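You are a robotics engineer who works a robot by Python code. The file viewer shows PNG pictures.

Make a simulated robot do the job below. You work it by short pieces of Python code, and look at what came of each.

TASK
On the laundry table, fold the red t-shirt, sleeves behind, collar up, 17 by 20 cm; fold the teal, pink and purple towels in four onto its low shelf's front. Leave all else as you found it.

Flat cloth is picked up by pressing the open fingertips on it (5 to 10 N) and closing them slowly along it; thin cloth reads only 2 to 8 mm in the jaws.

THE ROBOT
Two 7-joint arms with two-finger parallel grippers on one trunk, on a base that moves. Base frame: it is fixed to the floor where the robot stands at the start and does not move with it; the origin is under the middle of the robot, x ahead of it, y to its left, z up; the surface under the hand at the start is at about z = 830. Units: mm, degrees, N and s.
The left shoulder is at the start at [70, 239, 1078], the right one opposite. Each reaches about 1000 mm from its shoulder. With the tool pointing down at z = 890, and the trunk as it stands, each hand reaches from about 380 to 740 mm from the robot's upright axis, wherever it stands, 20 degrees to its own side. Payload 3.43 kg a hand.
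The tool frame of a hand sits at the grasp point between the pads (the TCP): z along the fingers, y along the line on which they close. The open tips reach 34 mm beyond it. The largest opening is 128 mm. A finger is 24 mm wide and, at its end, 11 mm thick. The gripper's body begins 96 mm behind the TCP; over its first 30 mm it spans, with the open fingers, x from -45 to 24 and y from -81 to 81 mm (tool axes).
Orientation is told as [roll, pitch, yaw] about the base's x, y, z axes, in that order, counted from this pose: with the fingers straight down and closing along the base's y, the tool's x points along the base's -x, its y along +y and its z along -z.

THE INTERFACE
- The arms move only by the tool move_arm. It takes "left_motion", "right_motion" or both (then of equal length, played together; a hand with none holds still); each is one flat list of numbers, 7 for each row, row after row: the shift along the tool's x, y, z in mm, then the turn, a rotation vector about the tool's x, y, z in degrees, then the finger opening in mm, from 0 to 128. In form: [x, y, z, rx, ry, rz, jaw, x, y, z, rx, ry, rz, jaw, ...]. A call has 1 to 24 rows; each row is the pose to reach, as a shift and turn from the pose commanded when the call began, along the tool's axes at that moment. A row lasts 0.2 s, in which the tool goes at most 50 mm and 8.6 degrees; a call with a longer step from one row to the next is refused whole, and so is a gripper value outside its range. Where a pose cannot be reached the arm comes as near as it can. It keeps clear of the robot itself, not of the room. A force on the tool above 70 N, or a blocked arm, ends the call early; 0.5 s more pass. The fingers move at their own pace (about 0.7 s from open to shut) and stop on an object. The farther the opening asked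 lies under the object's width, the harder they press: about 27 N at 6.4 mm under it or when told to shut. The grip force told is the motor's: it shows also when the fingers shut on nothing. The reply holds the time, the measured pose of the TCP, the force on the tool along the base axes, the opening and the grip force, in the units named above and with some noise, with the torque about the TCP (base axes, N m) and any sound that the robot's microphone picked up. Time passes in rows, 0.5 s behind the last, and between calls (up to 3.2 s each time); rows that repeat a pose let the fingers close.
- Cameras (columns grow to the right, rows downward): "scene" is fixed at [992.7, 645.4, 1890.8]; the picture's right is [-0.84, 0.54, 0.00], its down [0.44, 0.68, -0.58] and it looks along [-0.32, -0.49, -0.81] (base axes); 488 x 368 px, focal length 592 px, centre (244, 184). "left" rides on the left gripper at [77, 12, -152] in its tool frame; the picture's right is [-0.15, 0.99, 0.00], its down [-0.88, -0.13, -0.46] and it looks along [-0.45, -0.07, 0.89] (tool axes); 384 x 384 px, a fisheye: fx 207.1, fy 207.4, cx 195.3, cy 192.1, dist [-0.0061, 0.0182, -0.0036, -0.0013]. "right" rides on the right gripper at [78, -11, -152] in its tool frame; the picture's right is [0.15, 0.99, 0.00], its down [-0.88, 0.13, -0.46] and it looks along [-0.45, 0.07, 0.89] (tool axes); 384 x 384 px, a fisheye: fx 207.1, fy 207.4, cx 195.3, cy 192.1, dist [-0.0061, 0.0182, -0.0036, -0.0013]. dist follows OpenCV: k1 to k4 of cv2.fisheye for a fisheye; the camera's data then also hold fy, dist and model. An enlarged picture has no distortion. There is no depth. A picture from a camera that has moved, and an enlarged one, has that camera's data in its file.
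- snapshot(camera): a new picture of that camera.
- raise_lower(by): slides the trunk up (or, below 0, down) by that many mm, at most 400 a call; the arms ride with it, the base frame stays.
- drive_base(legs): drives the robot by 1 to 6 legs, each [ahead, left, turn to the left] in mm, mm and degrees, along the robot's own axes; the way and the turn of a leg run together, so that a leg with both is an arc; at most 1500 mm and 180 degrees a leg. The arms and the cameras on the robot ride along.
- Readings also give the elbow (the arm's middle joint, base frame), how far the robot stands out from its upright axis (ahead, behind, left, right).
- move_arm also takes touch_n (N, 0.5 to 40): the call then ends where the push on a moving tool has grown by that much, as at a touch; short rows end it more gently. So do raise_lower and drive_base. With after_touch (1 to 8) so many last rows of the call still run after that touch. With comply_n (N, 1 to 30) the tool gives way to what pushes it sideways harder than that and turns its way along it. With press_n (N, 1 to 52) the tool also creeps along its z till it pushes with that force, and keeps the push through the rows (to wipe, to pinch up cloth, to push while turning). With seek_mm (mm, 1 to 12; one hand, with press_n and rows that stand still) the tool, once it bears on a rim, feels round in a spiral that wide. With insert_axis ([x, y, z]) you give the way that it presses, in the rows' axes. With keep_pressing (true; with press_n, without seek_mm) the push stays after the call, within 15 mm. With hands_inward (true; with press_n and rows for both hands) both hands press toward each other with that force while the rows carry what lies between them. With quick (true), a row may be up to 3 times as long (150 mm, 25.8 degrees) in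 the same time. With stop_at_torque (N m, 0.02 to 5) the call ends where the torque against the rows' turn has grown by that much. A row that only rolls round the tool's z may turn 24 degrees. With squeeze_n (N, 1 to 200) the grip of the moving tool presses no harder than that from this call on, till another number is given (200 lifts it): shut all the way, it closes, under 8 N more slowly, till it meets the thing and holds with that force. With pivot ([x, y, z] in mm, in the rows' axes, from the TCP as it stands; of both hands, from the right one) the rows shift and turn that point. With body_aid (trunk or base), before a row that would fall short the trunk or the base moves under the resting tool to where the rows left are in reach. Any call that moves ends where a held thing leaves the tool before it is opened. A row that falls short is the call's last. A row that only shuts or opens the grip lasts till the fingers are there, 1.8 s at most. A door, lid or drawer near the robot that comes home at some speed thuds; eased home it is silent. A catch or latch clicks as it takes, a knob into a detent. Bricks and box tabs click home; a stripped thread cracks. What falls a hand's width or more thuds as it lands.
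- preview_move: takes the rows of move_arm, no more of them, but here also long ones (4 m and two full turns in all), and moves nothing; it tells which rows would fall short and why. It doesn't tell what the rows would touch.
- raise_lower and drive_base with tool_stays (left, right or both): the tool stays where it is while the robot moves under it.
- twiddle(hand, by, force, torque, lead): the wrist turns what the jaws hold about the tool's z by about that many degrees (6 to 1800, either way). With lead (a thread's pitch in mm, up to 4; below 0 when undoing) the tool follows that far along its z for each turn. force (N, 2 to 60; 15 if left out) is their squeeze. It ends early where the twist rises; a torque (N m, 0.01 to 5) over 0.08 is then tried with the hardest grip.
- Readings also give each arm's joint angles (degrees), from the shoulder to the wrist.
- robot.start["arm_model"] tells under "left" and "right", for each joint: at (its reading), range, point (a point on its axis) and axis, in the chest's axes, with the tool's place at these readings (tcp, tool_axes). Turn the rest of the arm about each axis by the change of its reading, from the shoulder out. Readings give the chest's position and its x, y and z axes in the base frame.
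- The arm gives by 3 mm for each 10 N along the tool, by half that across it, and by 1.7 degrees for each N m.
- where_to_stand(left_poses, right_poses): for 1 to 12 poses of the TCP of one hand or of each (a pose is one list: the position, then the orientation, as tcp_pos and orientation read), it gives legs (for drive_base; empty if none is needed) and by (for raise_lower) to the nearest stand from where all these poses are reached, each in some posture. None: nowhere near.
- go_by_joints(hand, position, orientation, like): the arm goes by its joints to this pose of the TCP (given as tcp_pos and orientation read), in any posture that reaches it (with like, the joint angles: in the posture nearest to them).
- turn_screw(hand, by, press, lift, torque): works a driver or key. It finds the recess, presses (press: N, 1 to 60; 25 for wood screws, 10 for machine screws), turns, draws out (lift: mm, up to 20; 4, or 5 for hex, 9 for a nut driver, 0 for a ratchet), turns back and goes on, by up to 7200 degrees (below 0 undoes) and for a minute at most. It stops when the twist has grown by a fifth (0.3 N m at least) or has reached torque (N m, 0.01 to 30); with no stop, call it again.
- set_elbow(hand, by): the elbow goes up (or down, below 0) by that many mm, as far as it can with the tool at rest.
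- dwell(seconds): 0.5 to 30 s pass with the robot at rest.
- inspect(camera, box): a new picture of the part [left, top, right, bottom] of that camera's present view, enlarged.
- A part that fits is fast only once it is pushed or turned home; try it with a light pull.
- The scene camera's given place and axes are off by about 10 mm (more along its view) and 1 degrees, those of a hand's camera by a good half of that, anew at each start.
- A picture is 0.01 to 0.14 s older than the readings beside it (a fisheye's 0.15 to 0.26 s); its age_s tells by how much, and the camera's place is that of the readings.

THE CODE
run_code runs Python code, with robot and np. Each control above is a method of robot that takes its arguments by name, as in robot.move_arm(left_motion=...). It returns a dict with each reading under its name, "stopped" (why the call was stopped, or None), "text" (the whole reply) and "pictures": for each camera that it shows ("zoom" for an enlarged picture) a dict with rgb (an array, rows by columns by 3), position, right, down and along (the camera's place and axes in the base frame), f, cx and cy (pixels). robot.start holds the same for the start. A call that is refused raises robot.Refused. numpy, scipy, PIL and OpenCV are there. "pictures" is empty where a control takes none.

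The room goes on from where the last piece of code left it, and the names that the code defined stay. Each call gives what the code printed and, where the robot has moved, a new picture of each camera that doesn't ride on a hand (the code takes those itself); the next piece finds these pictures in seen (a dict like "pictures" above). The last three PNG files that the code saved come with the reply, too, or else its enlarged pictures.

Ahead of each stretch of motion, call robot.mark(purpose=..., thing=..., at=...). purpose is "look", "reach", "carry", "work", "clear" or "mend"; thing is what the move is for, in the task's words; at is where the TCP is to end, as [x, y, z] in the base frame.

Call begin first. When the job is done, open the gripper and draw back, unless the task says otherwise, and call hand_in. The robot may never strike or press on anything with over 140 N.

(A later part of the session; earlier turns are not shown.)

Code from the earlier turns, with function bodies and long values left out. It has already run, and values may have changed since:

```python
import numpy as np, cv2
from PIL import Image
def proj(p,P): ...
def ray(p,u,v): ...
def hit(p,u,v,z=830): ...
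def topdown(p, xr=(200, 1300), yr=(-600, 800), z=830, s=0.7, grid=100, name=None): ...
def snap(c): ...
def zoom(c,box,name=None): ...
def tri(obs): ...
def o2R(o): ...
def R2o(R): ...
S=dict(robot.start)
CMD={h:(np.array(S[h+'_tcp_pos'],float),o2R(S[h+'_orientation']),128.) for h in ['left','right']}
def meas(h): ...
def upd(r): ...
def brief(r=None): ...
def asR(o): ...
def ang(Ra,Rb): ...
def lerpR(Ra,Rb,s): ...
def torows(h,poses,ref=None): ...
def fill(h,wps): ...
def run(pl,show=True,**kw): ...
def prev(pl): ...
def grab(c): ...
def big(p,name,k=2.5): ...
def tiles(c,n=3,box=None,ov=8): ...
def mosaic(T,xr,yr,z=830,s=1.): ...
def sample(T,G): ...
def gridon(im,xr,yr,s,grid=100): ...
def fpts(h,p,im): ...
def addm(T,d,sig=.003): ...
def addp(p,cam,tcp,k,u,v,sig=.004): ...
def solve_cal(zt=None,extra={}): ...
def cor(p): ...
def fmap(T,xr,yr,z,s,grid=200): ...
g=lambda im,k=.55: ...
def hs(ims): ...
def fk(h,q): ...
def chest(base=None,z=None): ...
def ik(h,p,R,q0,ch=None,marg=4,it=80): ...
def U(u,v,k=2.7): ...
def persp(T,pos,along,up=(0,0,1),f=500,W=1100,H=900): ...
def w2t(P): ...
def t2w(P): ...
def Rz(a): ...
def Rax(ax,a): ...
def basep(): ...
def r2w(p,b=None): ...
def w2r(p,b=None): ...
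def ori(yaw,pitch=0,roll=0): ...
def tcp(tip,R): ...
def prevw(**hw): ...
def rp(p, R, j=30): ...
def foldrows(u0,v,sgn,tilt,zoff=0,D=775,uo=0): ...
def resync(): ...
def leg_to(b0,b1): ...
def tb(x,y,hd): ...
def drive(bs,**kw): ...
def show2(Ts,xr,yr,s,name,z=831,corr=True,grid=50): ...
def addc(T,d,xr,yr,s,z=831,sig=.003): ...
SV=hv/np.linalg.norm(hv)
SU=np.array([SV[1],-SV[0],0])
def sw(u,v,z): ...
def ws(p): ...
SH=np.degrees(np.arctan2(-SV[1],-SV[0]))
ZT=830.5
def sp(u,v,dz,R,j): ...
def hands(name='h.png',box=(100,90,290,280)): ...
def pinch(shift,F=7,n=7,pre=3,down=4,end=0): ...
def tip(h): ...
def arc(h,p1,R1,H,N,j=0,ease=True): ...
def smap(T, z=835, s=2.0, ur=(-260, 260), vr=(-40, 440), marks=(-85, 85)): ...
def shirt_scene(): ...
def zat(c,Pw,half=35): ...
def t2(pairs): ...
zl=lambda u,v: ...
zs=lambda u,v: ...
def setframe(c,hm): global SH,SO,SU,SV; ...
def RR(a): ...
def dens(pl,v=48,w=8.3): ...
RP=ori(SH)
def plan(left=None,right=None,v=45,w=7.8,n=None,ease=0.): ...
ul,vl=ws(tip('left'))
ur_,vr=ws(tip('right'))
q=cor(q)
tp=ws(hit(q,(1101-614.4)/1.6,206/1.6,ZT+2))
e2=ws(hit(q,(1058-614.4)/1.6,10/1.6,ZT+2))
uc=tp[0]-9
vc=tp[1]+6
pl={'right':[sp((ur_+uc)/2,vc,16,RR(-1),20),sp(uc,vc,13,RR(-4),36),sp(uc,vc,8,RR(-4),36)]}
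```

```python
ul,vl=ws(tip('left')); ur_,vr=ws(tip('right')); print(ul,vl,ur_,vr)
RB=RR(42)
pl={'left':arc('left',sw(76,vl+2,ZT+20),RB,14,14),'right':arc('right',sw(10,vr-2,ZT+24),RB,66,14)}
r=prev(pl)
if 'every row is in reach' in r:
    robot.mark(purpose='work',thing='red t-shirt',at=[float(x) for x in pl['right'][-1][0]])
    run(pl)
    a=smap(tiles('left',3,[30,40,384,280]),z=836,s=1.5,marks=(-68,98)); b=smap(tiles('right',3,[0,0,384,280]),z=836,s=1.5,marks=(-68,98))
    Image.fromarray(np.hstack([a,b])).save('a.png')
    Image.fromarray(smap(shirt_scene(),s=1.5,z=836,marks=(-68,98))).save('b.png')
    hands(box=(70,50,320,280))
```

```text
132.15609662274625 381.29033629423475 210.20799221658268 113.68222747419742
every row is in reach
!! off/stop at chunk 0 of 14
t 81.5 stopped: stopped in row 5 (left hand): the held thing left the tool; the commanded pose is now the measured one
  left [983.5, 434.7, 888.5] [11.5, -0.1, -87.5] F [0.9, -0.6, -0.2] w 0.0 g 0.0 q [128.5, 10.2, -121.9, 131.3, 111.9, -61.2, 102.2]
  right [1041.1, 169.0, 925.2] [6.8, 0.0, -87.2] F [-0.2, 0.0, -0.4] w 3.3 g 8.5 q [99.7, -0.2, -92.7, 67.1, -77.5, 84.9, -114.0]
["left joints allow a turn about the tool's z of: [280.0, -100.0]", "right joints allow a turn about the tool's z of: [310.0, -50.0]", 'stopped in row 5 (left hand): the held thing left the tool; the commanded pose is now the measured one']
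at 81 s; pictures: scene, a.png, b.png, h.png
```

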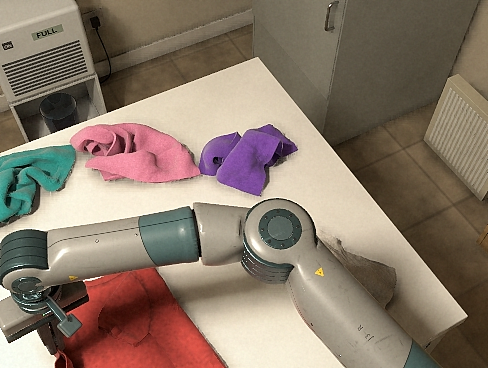

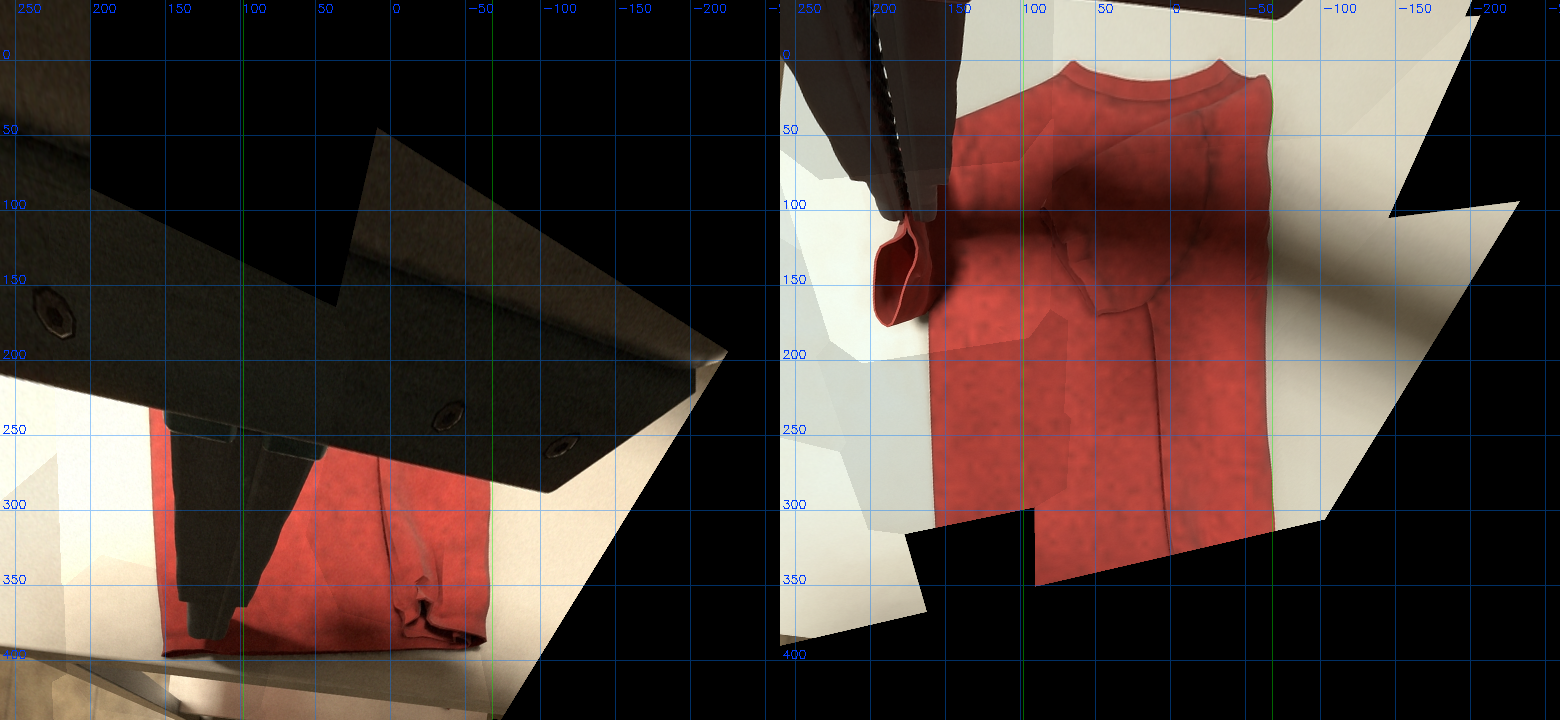

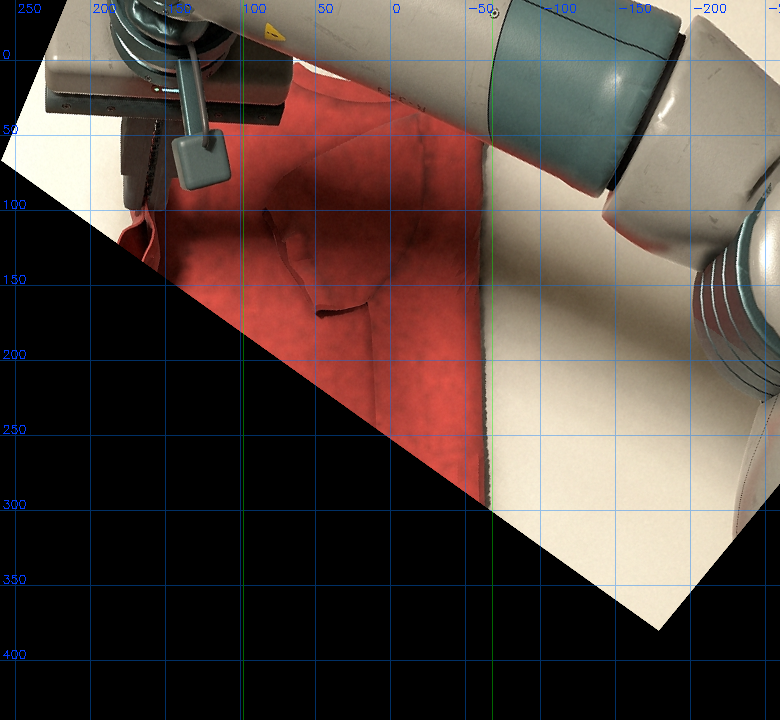

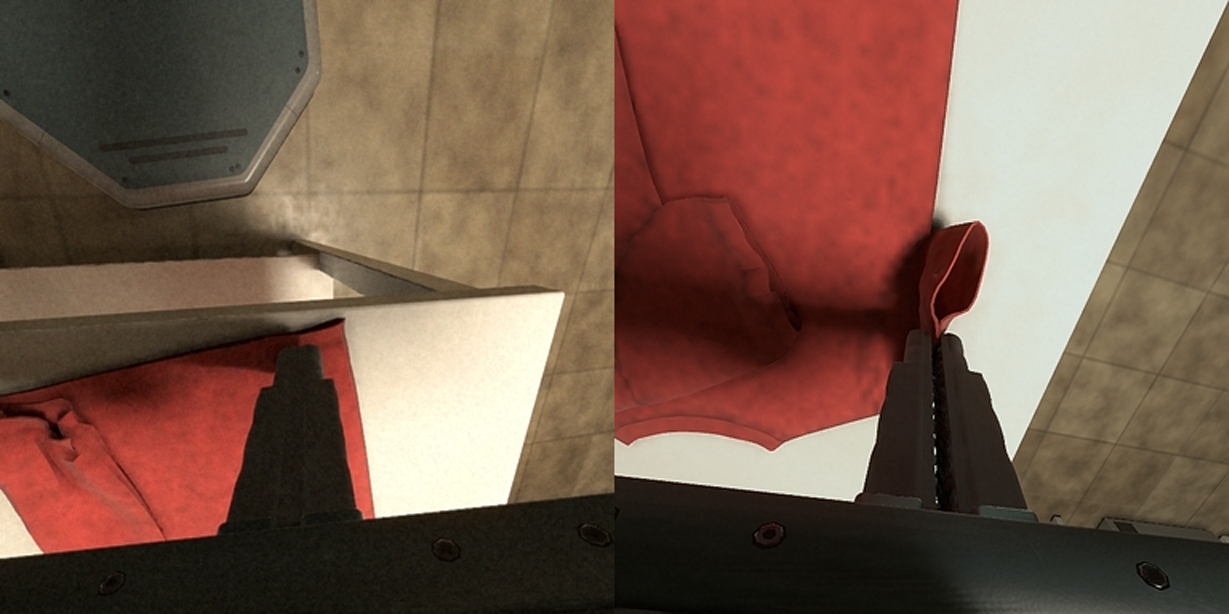

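```python
pl={'left':[sp(126,379,24,RR(4),16),sp(138,377,17,RR(-2),34),sp(142,376,11,RR(-4),36),sp(142,376,7,RR(-4),36)]}
r=prev(pl)
robot.mark(purpose='mend',thing='red t-shirt',at=[float(x) for x in pl['left'][-1][0]])
run(pl)
hands('a.png',box=(140,130,250,240))
pinch({'left':(0*SU,-13*SU)},F=6,n=8)
hands(box=(140,130,250,240))
```

```text
every row is in reach
t 82.7 stopped: None
  left [1015.6, 430.8, 871.9] [-4.1, 0.0, -87.5] F [-0.5, 0.3, 0.3] w 35.9 g 0.1 q [125.6, 25.9, -125.1, 138.6, 99.3, -51.7, 100.9]
  right [1040.5, 168.9, 924.8] [6.8, 0.0, -87.2] F [0.1, -0.5, 0.2] w 3.3 g 8.8 q [99.7, -0.2, -92.7, 67.1, -77.4, 85.0, -114.0]
["left joints allow a turn about the tool's z of: [270.0, -80.0]"]
t 85.5 stopped: None
  left [1001.9, 429.7, 866.2] [-4.0, 0.1, -87.6] F [2.3, 0.4, 5.1] w 3.3 g 9.3 q [124.3, 23.6, -124.4, 137.6, 98.7, -51.4, 102.6]
  right [1040.9, 168.9, 925.1] [6.8, 0.0, -87.2] F [-0.1, -0.2, -0.1] w 3.3 g 8.8 q [99.7, -0.3, -92.7, 67.0, -77.4, 85.0, -114.1]
["left joints allow a turn about the tool's z of: [270.0, -80.0]"]
at 86 s; pictures: scene, a.png, h.png
```

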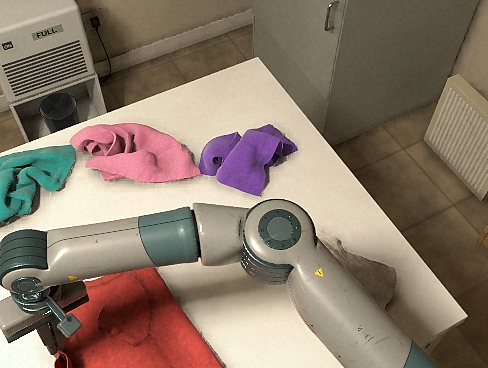

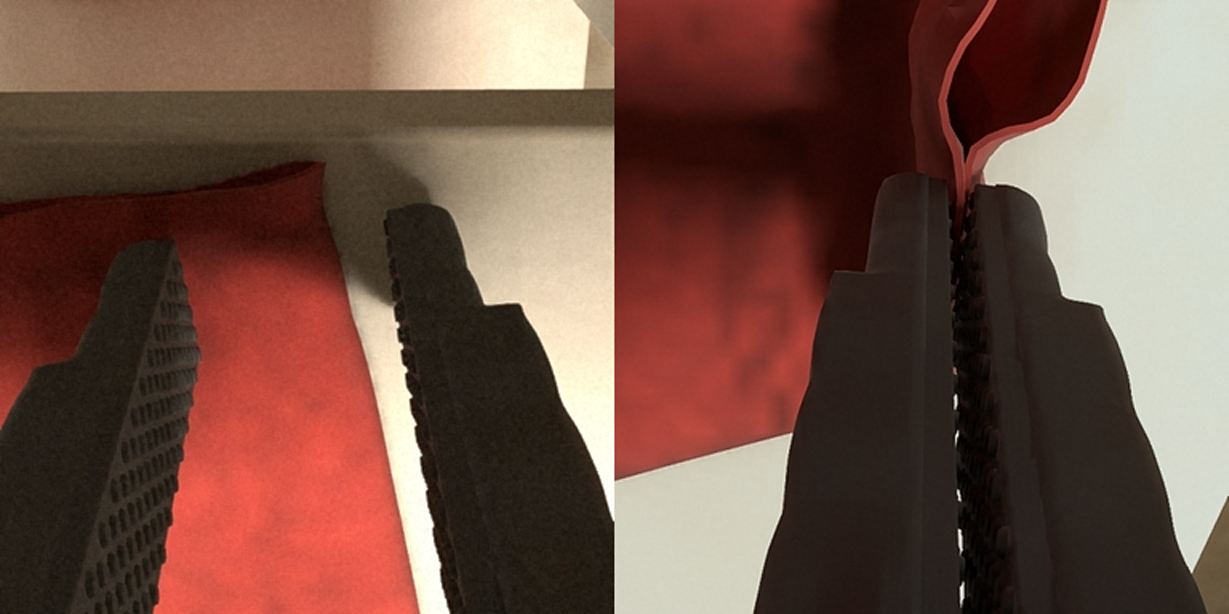

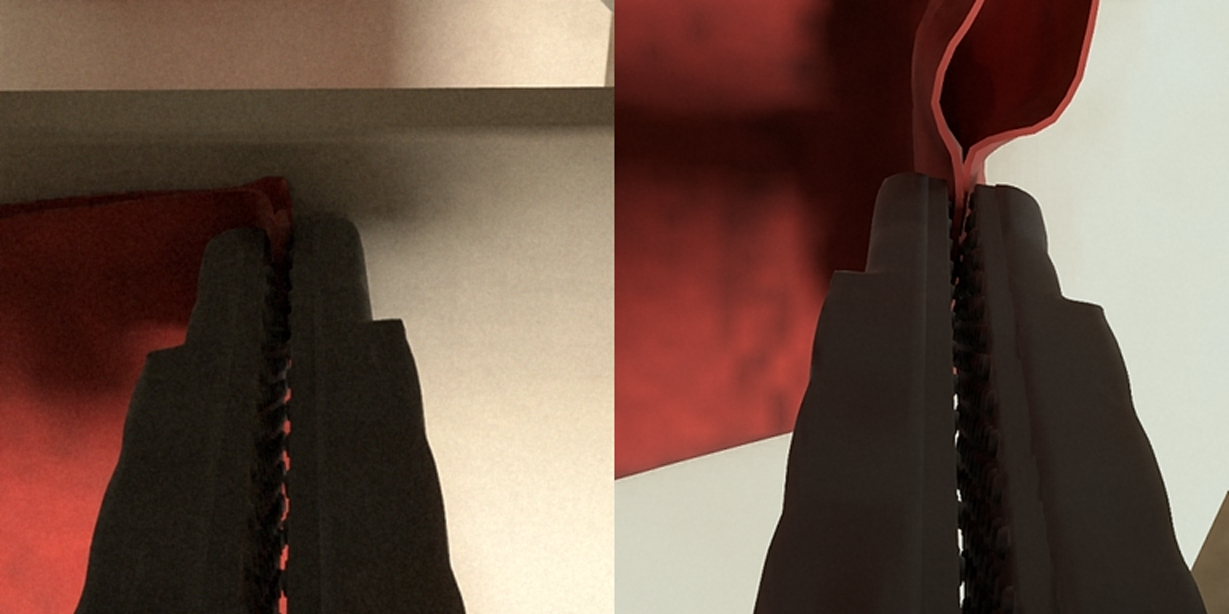

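```python
ul,vl=ws(tip('left')); ur_,vr=ws(tip('right')); zr=tip('right')[2]-ZT; print(ul,vl,ur_,vr,zr)
N=12; Ra=CMD['right'][1]
Rr=[]
a0=np.arccos((ur_-114)/98)
for k in range(1,N+1):
    s=k/N; a=a0+(np.pi-a0)*s**1.15
    Rr.append(sp(114+98*np.cos(a),vr-2*s,2+22*a/np.pi+(zr-2-22*a0/np.pi)/np.sin(a0)*np.sin(a),lerpR(Ra,RB,s),0))
pl={'left':arc('left',sw(82,vl+1,ZT+18),RB,14,N),'right':Rr}
r=prev(pl)
if 'every row is in reach' in r:
    robot.mark(purpose='work',thing='red t-shirt',at=[float(x) for x in pl['right'][-1][0]])
    run(pl)
    a=smap(tiles('left',3,[30,40,384,280]),z=838,s=1.5,marks=(-66,102)); b=smap(tiles('right',3,[0,0,384,280]),z=838,s=1.5,marks=(-66,102))
    Image.fromarray(np.hstack([a,b])).save('a.png')
    Image.fromarray(smap(shirt_scene(),s=1.5,z=838,marks=(-66,102))).save('b.png')
    hands(box=(70,50,320,280))
```

```text
128.22596049852197 375.9058951538792 162.43955971056528 113.7051722102635 60.93917272437784
every row is in reach
t 89.2 stopped: None
  left [930.3, 427.6, 870.9] [42.1, 0.0, -87.3] F [1.4, -3.0, -1.2] w 3.0 g 7.8 q [119.8, -13.2, -121.4, 110.0, 122.6, -87.9, 102.6]
  right [876.1, 159.6, 879.3] [42.1, 0.1, -87.5] F [0.1, -1.7, 1.3] w 3.3 g 8.4 q [80.7, 34.3, -78.5, 89.9, -71.3, 62.8, -131.5]
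["left joints allow a turn about the tool's z of: [280.0, -50.0]", "right joints allow a turn about the tool's z of: [350.0, -40.0]"]
at 89 s; pictures: scene, a.png, b.png, h.png
```

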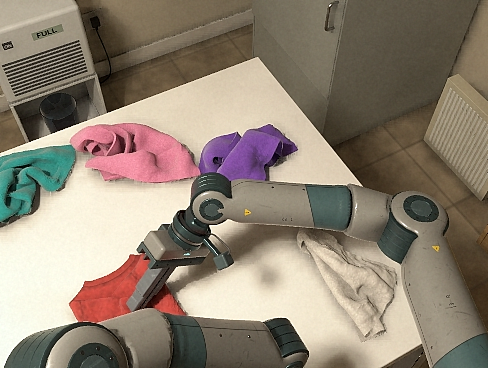

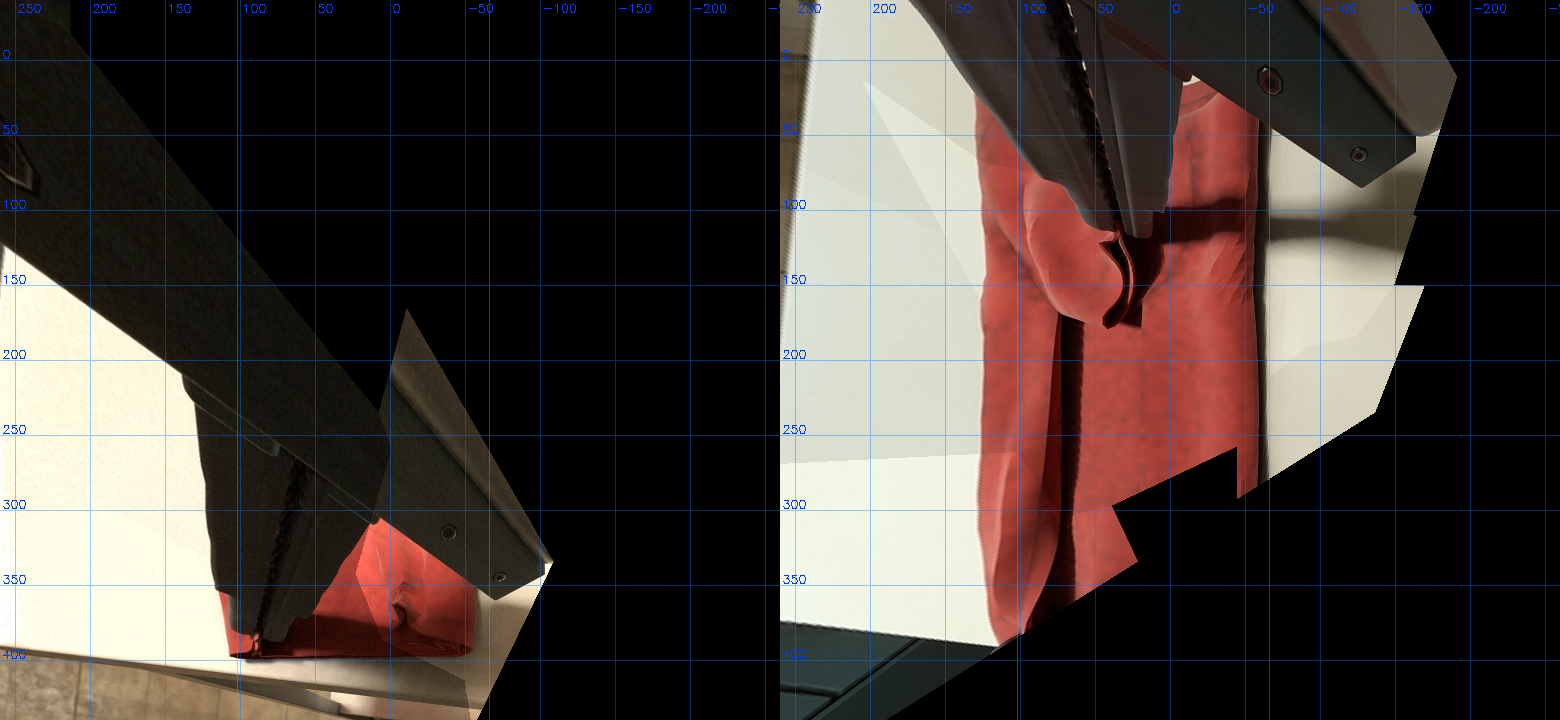

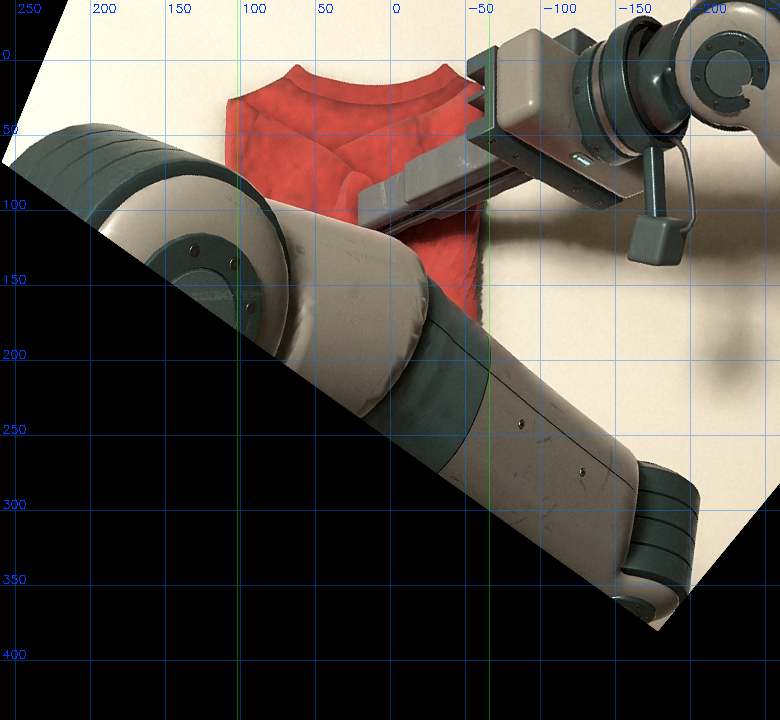

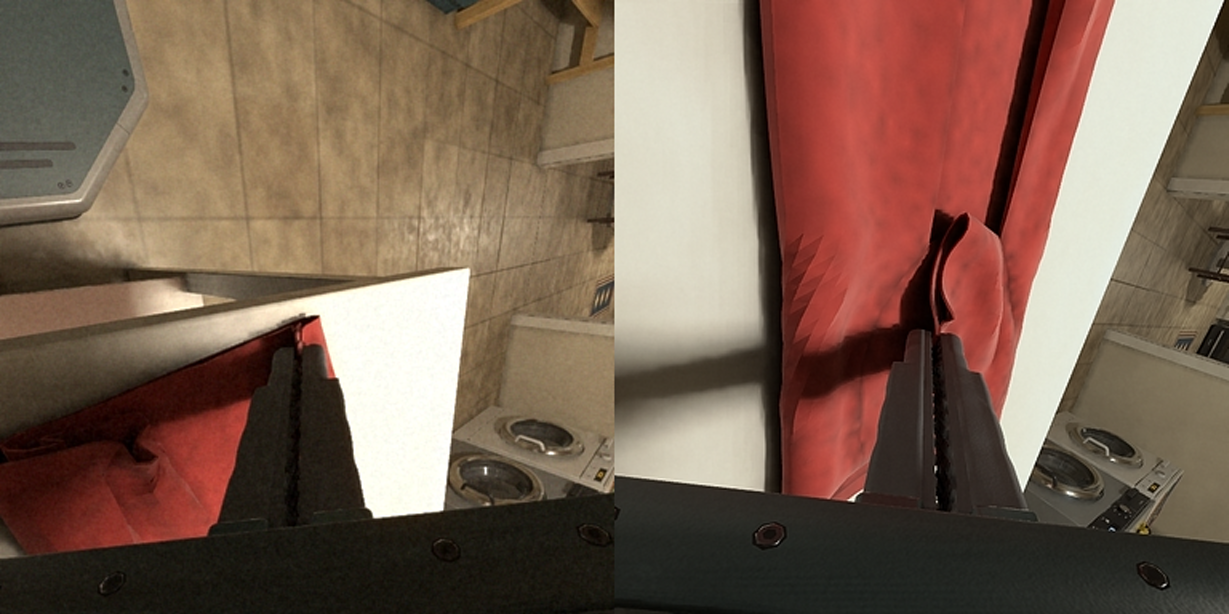

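```python
ul,vl=ws(tip('left')); ur_,vr=ws(tip('right'))
Lr=[sp(ul-4,vl,17,RB,0),sp(ul-8,vl,16,RB,0),sp(ul-9,vl,17,RB,12),sp(ul-12,vl,18,RB,16),sp(ul-20,vl,20,RB,16),sp(ul-32,vl,25,RB,16),sp(ul-44,vl,42,RR(35),18),sp(ul-50,vl-5,72,RR(28),20),sp(ul-45,vl-20,105,RR(20),24),sp(ul-30,vl-40,132,RR(12),28),sp(ul-10,vl-60,150,RR(5),32),sp(ul,vl-75,158,RR(0),36)]
Rr=[sp(ur_-3,vr,23,RB,0),sp(ur_-6,vr,22,RB,0),sp(ur_-7,vr,23,RB,12),sp(ur_-10,vr,24,RB,16),sp(ur_-20,vr,26,RB,16),sp(ur_-34,vr,32,RB,16),sp(ur_-48,vr,50,RR(35),18),sp(ur_-58,vr-4,80,RR(28),20),sp(ur_-64,vr-12,112,RR(20),24),sp(ur_-68,vr-24,138,RR(12),28),sp(ur_-70,vr-36,154,RR(5),32),sp(ur_-70,vr-44,160,RR(0),36)]
pl={'left':Lr,'right':Rr}
r=prev(pl)
if 'every row is in reach' in r:
    robot.mark(purpose='clear',thing='red t-shirt',at=[float(x) for x in pl['right'][-1][0]])
    run(pl)
    a=smap(tiles('left',3,[30,40,384,280]),z=838,s=1.5,marks=(-62,108)); b=smap(tiles('right',3,[0,0,384,280]),z=838,s=1.5,marks=(-62,108))
    Image.fromarray(np.hstack([a,b])).save('a.png')
    Image.fromarray(smap(shirt_scene(),s=1.5,z=838,marks=(-62,108))).save('b.png')
```

```text
every row is in reach
t 92.3 stopped: None
  left [956.9, 354.1, 1020.3] [0.3, -0.2, -87.4] F [-0.5, 0.0, -1.0] w 36.3 g 0.2 q [122.4, 22.8, -99.9, 114.7, 118.2, -81.4, 88.0]
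  right [830.8, 113.5, 1025.3] [0.1, 0.1, -87.5] F [0.2, 0.1, -0.5] w 36.3 g 0.0 q [106.2, 16.7, -89.9, 67.6, -77.4, 100.1, -128.7]
["left joints allow a turn about the tool's z of: [270.0, -120.0]", "right joints allow a turn about the tool's z of: [320.0, -40.0]"]
at 92 s; pictures: scene, a.png, b.png
```

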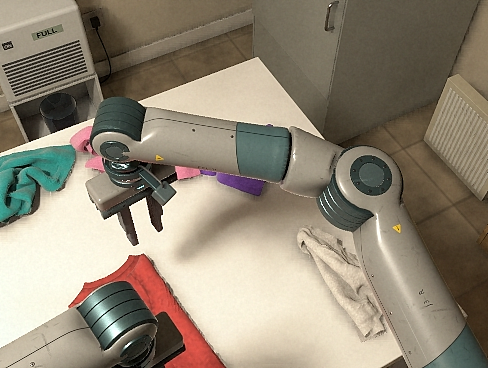

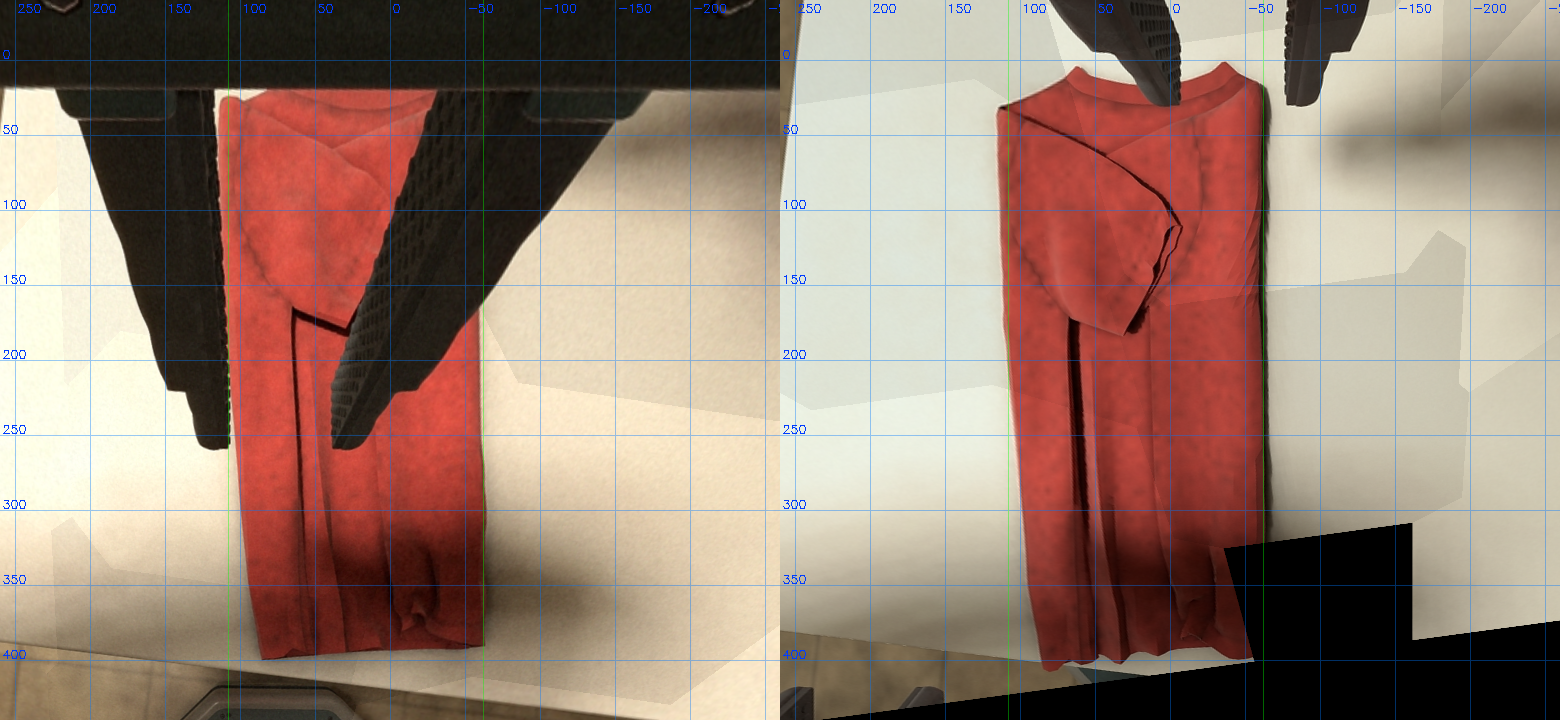

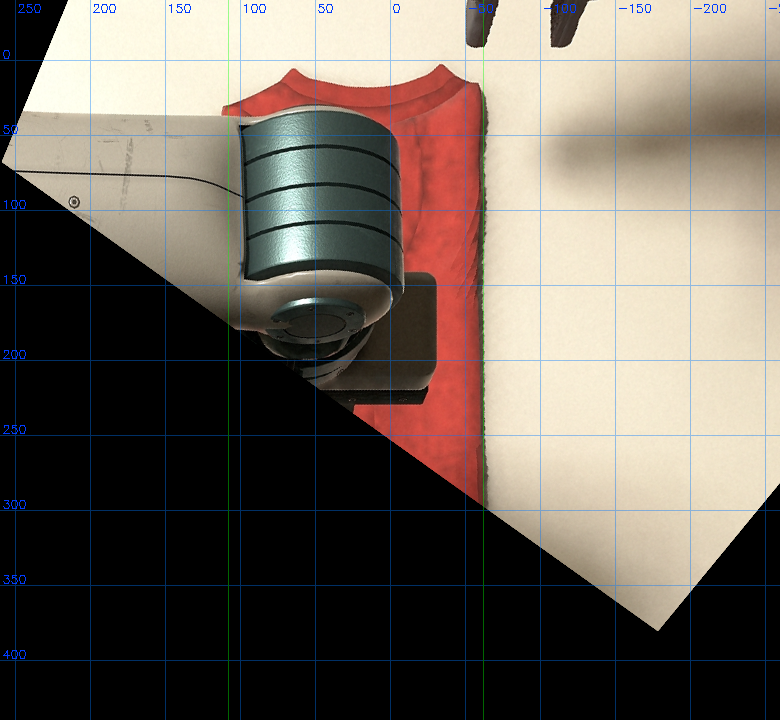

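```python
def RC(yaw,lean,tilt):
    # lean: body toward +u ; tilt: body toward +v
    R=ori(SH+yaw)
    return Rax(np.cross([0,0,1],SV),tilt)@Rax(np.cross([0,0,1],SU),lean)@R
print((-RC(-90,20,0)[:,2])@SU,(-RC(-90,0,30)[:,2])@SV)
def testC(yl,yr,ll,lr,tilt,dz=0,db=0,pre=[]):
    o=-db*SV-[0,0,dz]
    def P_(u,v,z,R): p,R,j=sp(u,v,z,R,36); return (p+o,R,j)
    L=[P_(97,100,120,RC(yl/2,ll,0))]*len(pre)+[P_(97,40,60,RC(yl,ll,0)),P_(97,40,2,RC(yl,ll,0))]
    R=[P_(-60,40,140,RC(y,lr,0)) for y in pre]+[P_(-44,26,60,RC(yr,lr,0)),P_(-44,26,2,RC(yr,lr,0))]
    return L,R,P_
for yl,yr,ll,lr,pre in[(-90,-90,0,0,[]),(-90,-90,10,-10,[]),(-90,-90,0,-15,[]),(-65,-115,0,0,[]),(-65,-115,5,-5,[]),(-90,-270,0,0,[-90,-180]),(-90,-250,0,0,[-90,-180]),(-90,-270,6,-6,[-90,-180])]:
    L,R,_=testC(yl,yr,ll,lr,0,pre=pre)
    print((yl,yr,ll,lr),prevw(left=L,right=R)[:230])
```

```text
0.3420201433256686 0.5
(-90, -90, 0, 0) every row is in reach
(-90, -90, 10, -10) every row is in reach
(-90, -90, 0, -15) every row is in reach
(-65, -115, 0, 0) every row is in reach
(-65, -115, 5, -5) every row is in reach
(-90, -270, 0, 0) right hand would fall short: row 3, 4 (row 3: joint 7 at its end (1 is at the shoulder); short by 16.0 mm and 51.0 degrees; another posture of the arm reaches the last pose; with body_aid the robot looks for a place from which the
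(-90, -250, 0, 0) right hand would fall short: row 3, 4 (row 3: joint 7 at its end (1 is at the shoulder); short by 20.0 mm and 71.0 degrees; another posture of the arm reaches the last pose; with body_aid the robot looks for a place from which the
(-90, -270, 6, -6) right hand would fall short: row 3, 4 (row 3: joint 7 at its end (1 is at the shoulder); short by 16.0 mm and 51.0 degrees; another posture of the arm reaches the last pose; with body_aid the robot looks for a place from which the
at 92 s; pictures: scene
```

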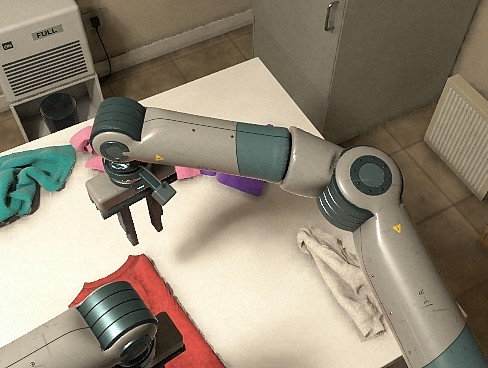

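```python
for dz,db in[(0,0),(100,0),(200,0),(0,50),(100,50),(200,50),(300,50)]:
  for tilt in[25,40]:
    L,R,P_=testC(-68,-112,3,-3,0,dz,db)
    L+=[P_(97,200,90,RC(-72,8,tilt/2)),P_(97,350,30,RC(-80,12,tilt))]; R+=[P_(-44,200,90,RC(-108,-8,tilt/2)),P_(-44,360,30,RC(-100,-12,tilt))]
    print((dz,db,tilt),' || '.join(l[:150] for l in prevw(left=L,right=R).split('\n')))
```

```text
(0, 0, 25) left hand would fall short: row 4 (row 4: joint 4 at its end (1 is at the shoulder); short by 36.0 mm and 4.0 degrees; the last pose is in reach with  || right hand would fall short: row 4 (row 4: joint 4 at its end (1 is at the shoulder); short by 49.0 mm and 5.0 degrees; the last pose is in reach with
(0, 0, 40) left hand would fall short: row 4 (row 4: joint 4 at its end (1 is at the shoulder); short by 77.0 mm and 10.0 degrees; the last pose is in reach with || right hand would fall short: row 4 (row 4: joint 4 at its end (1 is at the shoulder); short by 90.0 mm and 13.0 degrees; the last pose is in reach wit
(100, 0, 25) left hand would fall short: row 4 (row 4: joint 4 at its end (1 is at the shoulder); short by 31.0 mm and 3.0 degrees; the last pose is in reach with  || right hand would fall short: row 4 (row 4: joint 4 at its end (1 is at the shoulder); short by 48.0 mm and 5.0 degrees; the last pose is in reach with
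(100, 0, 40) left hand would fall short: row 4 (row 4: joint 4 at its end (1 is at the shoulder); short by 72.0 mm and 10.0 degrees; the last pose is in reach with || right hand would fall short: row 4 (row 4: joint 4 at its end (1 is at the shoulder); short by 87.0 mm and 12.0 degrees; the last pose is in reach wit
(200, 0, 25) right hand would fall short: row 4 (row 4: joint 4 at its end (1 is at the shoulder); short by 4.0 mm and 0.0 degrees; the last pose is in reach with 
(200, 0, 40) right hand would fall short: row 4 (row 4: joint 4, 5 at its end (1 is at the shoulder); short by 40.0 mm and 5.0 degrees; the last pose is in reach w
(0, 50, 25) right hand would fall short: row 4 (row 4: joint 4 at its end (1 is at the shoulder); short by 11.0 mm and 1.0 degrees; the last pose is in reach with
(0, 50, 40) left hand would fall short: row 4 (row 4: joint 4 at its end (1 is at the shoulder); short by 42.0 mm and 6.0 degrees; the last pose is in reach with  || right hand would fall short: row 4 (row 4: joint 4 at its end (1 is at the shoulder); short by 54.0 mm and 8.0 degrees; the last pose is in reach with
(100, 50, 25) every row is in reach
(100, 50, 40) left hand would fall short: row 4 (row 4: joint 4 at its end (1 is at the shoulder); short by 28.0 mm and 4.0 degrees; the last pose is in reach with  || right hand would fall short: row 4 (row 4: joint 4 at its end (1 is at the shoulder); short by 45.0 mm and 6.0 degrees; the last pose is in reach with
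(200, 50, 25) every row is in reach
(200, 50, 40) right hand would fall short: row 4 (row 4: joint 5 at its end (1 is at the shoulder); short by 26.0 mm and 3.0 degrees; another posture of the arm rea
(300, 50, 25) left hand would fall short: row 2 (row 2: the arm is stretched; short by 29.0 mm and 0.0 degrees; another posture of the arm reaches the last pose; wi || right hand would fall short: row 1, 2 (row 1: the arm is stretched; short by 9.0 mm and 2.0 degrees; another posture of the arm reaches the last pose;
(300, 50, 40) left hand would fall short: row 2 (row 2: the arm is stretched; short by 29.0 mm and 0.0 degrees; another posture of the arm reaches the last pose; wi || right hand would fall short: row 1, 2, 4 (row 1: the arm is stretched; short by 9.0 mm and 2.0 degrees; another posture of the arm reaches the last po
at 92 s; pictures: scene
```

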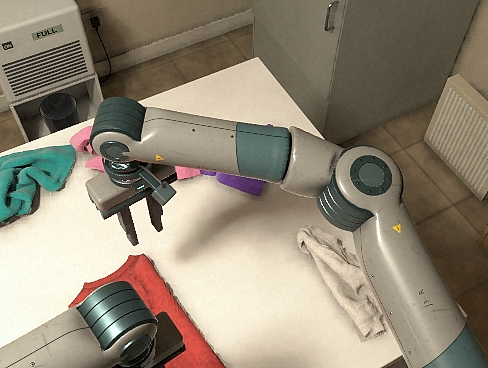

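```python
for dz in[0,100,150,200]:
  for sl,tilt in[(80,35),(80,42),(110,42)]:
    L,R,P_=testC(-68,-112,3,-3,0,dz,0)
    L+=[P_(97,46-sl,10,RC(-70,5,-20)),P_(97,200-sl,90,RC(-72,8,tilt/2)),P_(97,350-sl,30,RC(-80,12,tilt)),P_(97,385-sl,45,RC(-80,12,tilt))]
    R+=[P_(-44,36-sl,10,RC(-110,-5,-20)),P_(-44,200-sl,90,RC(-108,-8,tilt/2)),P_(-44,360-sl,30,RC(-100,-12,tilt)),P_(-44,395-sl,45,RC(-100,-12,tilt))]
    print((dz,sl,tilt),' || '.join(l[:120] for l in prevw(left=L,right=R).split('\n')))
```

```text
(0, 80, 35) left hand would fall short: row 3, 4, 5, 6 (row 3: the arm is stretched; short by 39.0 mm and 9.0 degrees; the last pose || right hand would fall short: row 3, 4, 5, 6 (row 3: the arm is stretched; short by 43.0 mm and 12.0 degrees; the last po
(0, 80, 42) left hand would fall short: row 3, 4, 5, 6 (row 3: the arm is stretched; short by 39.0 mm and 9.0 degrees; the last pose || right hand would fall short: row 3, 4, 5, 6 (row 3: the arm is stretched; short by 43.0 mm and 12.0 degrees; the last po
(0, 110, 42) left hand would fall short: row 3, 4, 6 (row 3: the arm is stretched; short by 62.0 mm and 11.0 degrees; the last pose i || right hand would fall short: row 3, 4, 5, 6 (row 3: the arm is stretched; short by 69.0 mm and 14.0 degrees; the last po
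(100, 80, 35) left hand would fall short: row 3, 4, 6 (row 3: the arm is stretched; short by 42.0 mm and 10.0 degrees; the last pose i || right hand would fall short: row 3, 4, 5, 6 (row 3: the arm is stretched; short by 45.0 mm and 12.0 degrees; the last po
(100, 80, 42) left hand would fall short: row 3, 4, 5, 6 (row 3: the arm is stretched; short by 42.0 mm and 10.0 degrees; the last pos || right hand would fall short: row 3, 4, 5, 6 (row 3: the arm is stretched; short by 45.0 mm and 12.0 degrees; the last po
(100, 110, 42) left hand would fall short: row 3, 4, 6 (row 3: the arm is stretched; short by 64.0 mm and 11.0 degrees; the last pose i || right hand would fall short: row 3, 4, 6 (row 3: the arm is stretched; short by 70.0 mm and 14.0 degrees; the last pose 
(150, 80, 35) left hand would fall short: row 3, 4, 6 (row 3: the arm is stretched; short by 45.0 mm and 11.0 degrees; the last pose i || right hand would fall short: row 3, 4, 6 (row 3: the arm is stretched; short by 49.0 mm and 13.0 degrees; the last pose 
(150, 80, 42) left hand would fall short: row 3, 4, 6 (row 3: the arm is stretched; short by 45.0 mm and 11.0 degrees; the last pose i || right hand would fall short: row 3, 4, 5, 6 (row 3: the arm is stretched; short by 49.0 mm and 13.0 degrees; the last po
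(150, 110, 42) left hand would fall short: row 3, 4 (row 3: the arm is stretched; short by 69.0 mm and 12.0 degrees; another posture of || right hand would fall short: row 3, 4, 6 (row 3: the arm is stretched; short by 73.0 mm and 14.0 degrees; the last pose 
(200, 80, 35) left hand would fall short: row 3, 4 (row 3: the arm is stretched; short by 50.0 mm and 12.0 degrees; another posture of || right hand would fall short: row 3, 4 (row 3: the arm is stretched; short by 54.0 mm and 14.0 degrees; another posture o
(200, 80, 42) left hand would fall short: row 3, 4 (row 3: the arm is stretched; short by 50.0 mm and 12.0 degrees; another posture of || right hand would fall short: row 3, 4, 5, 6 (row 3: the arm is stretched; short by 54.0 mm and 14.0 degrees; another pos
(200, 110, 42) left hand would fall short: row 3, 4 (row 3: the arm is stretched; short by 75.0 mm and 13.0 degrees; another posture of || right hand would fall short: row 3, 4, 5, 6 (row 3: the arm is stretched; short by 81.0 mm and 17.0 degrees; another pos
at 92 s; pictures: scene
```

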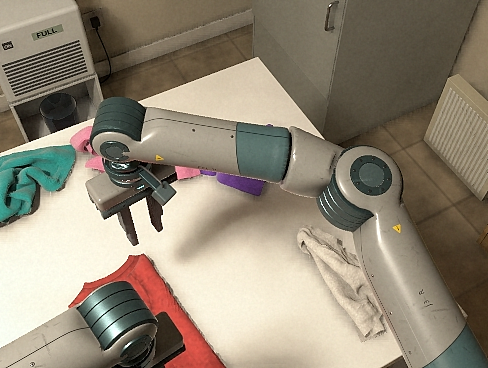

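```python
for dz in[0,100,170]:
  for sl,tilt in[(80,35),(100,38),(120,40)]:
    L,R,P_=testC(-68,-112,3,-3,0,dz,0)
    L+=[P_(97,46-sl,25,RC(-70,5,22)),P_(97,200-sl,90,RC(-72,8,28)),P_(97,345-sl,30,RC(-80,12,tilt)),P_(97,375-sl,45,RC(-80,12,tilt))]
    R+=[P_(-44,36-sl,25,RC(-110,-5,22)),P_(-44,200-sl,90,RC(-108,-8,28)),P_(-44,355-sl,30,RC(-100,-12,tilt)),P_(-44,385-sl,45,RC(-100,-12,tilt))]
    print((dz,sl,tilt),' || '.join(l[:130] for l in prevw(left=L,right=R).split('\n')))
```

```text
(0, 80, 35) left hand would fall short: row 6 (row 6: joint 4 at its end (1 is at the shoulder); short by 35.0 mm and 0.0 degrees; the last po || right hand would fall short: row 5, 6 (row 5: joint 4 at its end (1 is at the shoulder); short by 17.0 mm and 1.0 degrees; the las
(0, 100, 38) left hand would fall short: row 6 (row 6: joint 4 at its end (1 is at the shoulder); short by 26.0 mm and 0.0 degrees; the last po || right hand would fall short: row 5, 6 (row 5: joint 4 at its end (1 is at the shoulder); short by 9.0 mm and 1.0 degrees; the last
(0, 120, 40) left hand would fall short: row 6 (row 6: joint 4 at its end (1 is at the shoulder); short by 11.0 mm and 0.0 degrees; the last po || right hand would fall short: row 6 (row 6: joint 4 at its end (1 is at the shoulder); short by 30.0 mm and 0.0 degrees; the last p
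(100, 80, 35) left hand would fall short: row 6 (row 6: joint 4 at its end (1 is at the shoulder); short by 17.0 mm and 0.0 degrees; the last po || right hand would fall short: row 6 (row 6: joint 4 at its end (1 is at the shoulder); short by 34.0 mm and 0.0 degrees; the last p
(100, 100, 38) left hand would fall short: row 6 (row 6: joint 4 at its end (1 is at the shoulder); short by 6.0 mm and 0.0 degrees; the last pos || right hand would fall short: row 6 (row 6: joint 4 at its end (1 is at the shoulder); short by 23.0 mm and 0.0 degrees; the last p
(100, 120, 40) right hand would fall short: row 6 (row 6: joint 4 at its end (1 is at the shoulder); short by 9.0 mm and 0.0 degrees; the last po
(170, 80, 35) right hand would fall short: row 6 (row 6: joint 4 at its end (1 is at the shoulder); short by 4.0 mm and 0.0 degrees; the last po
(170, 100, 38) every row is in reach
(170, 120, 40) every row is in reach
at 92 s; pictures: scene
```

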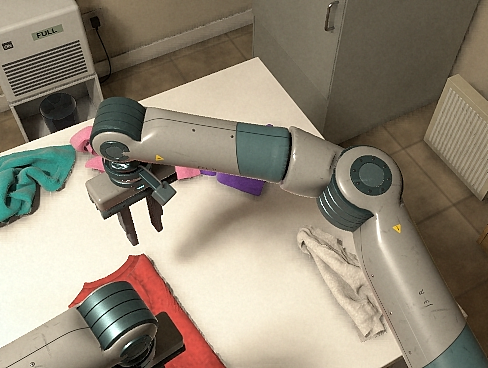

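```python
def lift(by,**kw):
    r=robot.raise_lower(by=by,**kw); upd(r); resync(); brief(r); print('chest',S['chest position'])
    ex=[l for l in r['text'].split('\n') if not l.startswith(('t:','left_','right_','trunk travel','robot x','stands out','chest'))]
    if ex: print(ex)
RCl=RC(-70,3,-3); RCr=RC(-110,-3,-3)
gC={'left':(95,40),'right':(-44,24)}
robot.mark(purpose='reach',thing='red t-shirt',at=[float(x) for x in sp(*gC['right'],14,RCr,44)[0]])
lift(170,tool_stays='both')
pl=plan(left=[sp(115,130,130,RC(-45,6,0),44),sp(*gC['left'],50,RCl,46)],right=[sp(-70,40,130,RC(-70,-6,0),44),sp(*gC['right'],50,RCr,46)])
pl['left']+=[sp(*gC['left'],28,RCl,46),sp(*gC['left'],18,RCl,46)]; pl['right']+=[sp(*gC['right'],28,RCr,46),sp(*gC['right'],18,RCr,46)]
r=prev(pl)
if 'every row is in reach' in r:
    run(pl)
    hands(box=(120,110,270,260))
```

```text
t 95.3 stopped: None
  left [957.2, 354.1, 1019.0] [0.2, 0.0, -87.4] F [-0.2, -0.7, -0.6] w 36.3 g 0.0 q [109.8, 20.2, -111.7, 121.1, 98.9, -68.6, 96.6]
  right [831.5, 113.5, 1023.6] [0.1, 0.2, -87.5] F [0.2, 0.1, -0.1] w 36.3 g 0.0 q [94.5, 19.2, -95.7, 75.2, -84.9, 86.9, -125.2]
chest [900.0, 816.2, 1248.0]
every row is in reach
t 99.7 stopped: None
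  left [982.3, 90.5, 883.3] [-3.6, -1.9, -157.3] F [-0.5, -0.4, 0.1] w 45.1 g 0.1 q [87.1, 10.8, -107.5, 58.7, 101.1, -72.5, -22.9]
  right [841.2, 68.2, 883.0] [-3.6, 1.9, 162.4] F [0.0, 0.2, -0.2] w 45.1 g 0.2 q [84.5, 11.2, -102.0, 53.6, -82.6, 76.1, -29.1]
["left joints allow a turn about the tool's z of: [140.0, -200.0]", "right joints allow a turn about the tool's z of: [200.0, -140.0]"]
at 100 s; pictures: scene, h.png
```

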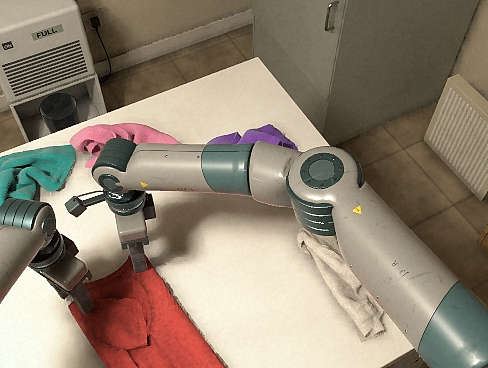

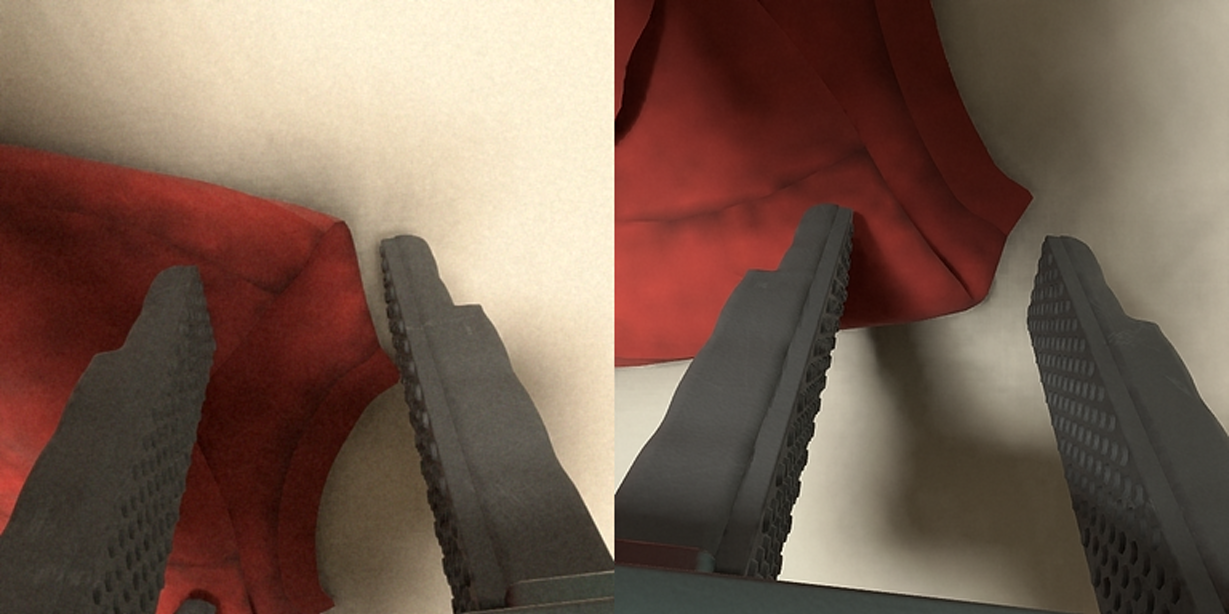

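```python
def hz(h,box):
    q=zoom(h,box); q['cam']=h; q['tcp']=meas(h); return cor(q)
def foot(q,im,tp,R,w,k=1,col=(0,255,0)):
    for sy in(-1,1):
        pts=np.array([tp+R@np.array([x,sy*y,0]) for x,y in((-12,w/2),(12,w/2),(12,w/2+11),(-12,w/2+11))])
        cv2.polylines(im,[np.round(proj(q,pts)*k).astype(np.int32)],True,col,1,cv2.LINE_AA)
def footview(d,box=(130,120,260,250),name='h.png',k=2):
    ims=[]
    for h,(tp,R,w) in d.items():
        q=hz(h,box); im=cv2.resize(g(q['rgb'],.75),None,fx=k,fy=k,interpolation=cv2.INTER_CUBIC); foot(q,im,tp,R,w,k); ims.append(im)
    Image.fromarray(np.hstack(ims)).save(name)
footview({'left':(sw(*gC['left'],ZT+3),RCl,46),'right':(sw(*gC['right'],ZT+3),RCr,46)})
```

```text
at 100 s; pictures: h.png
```

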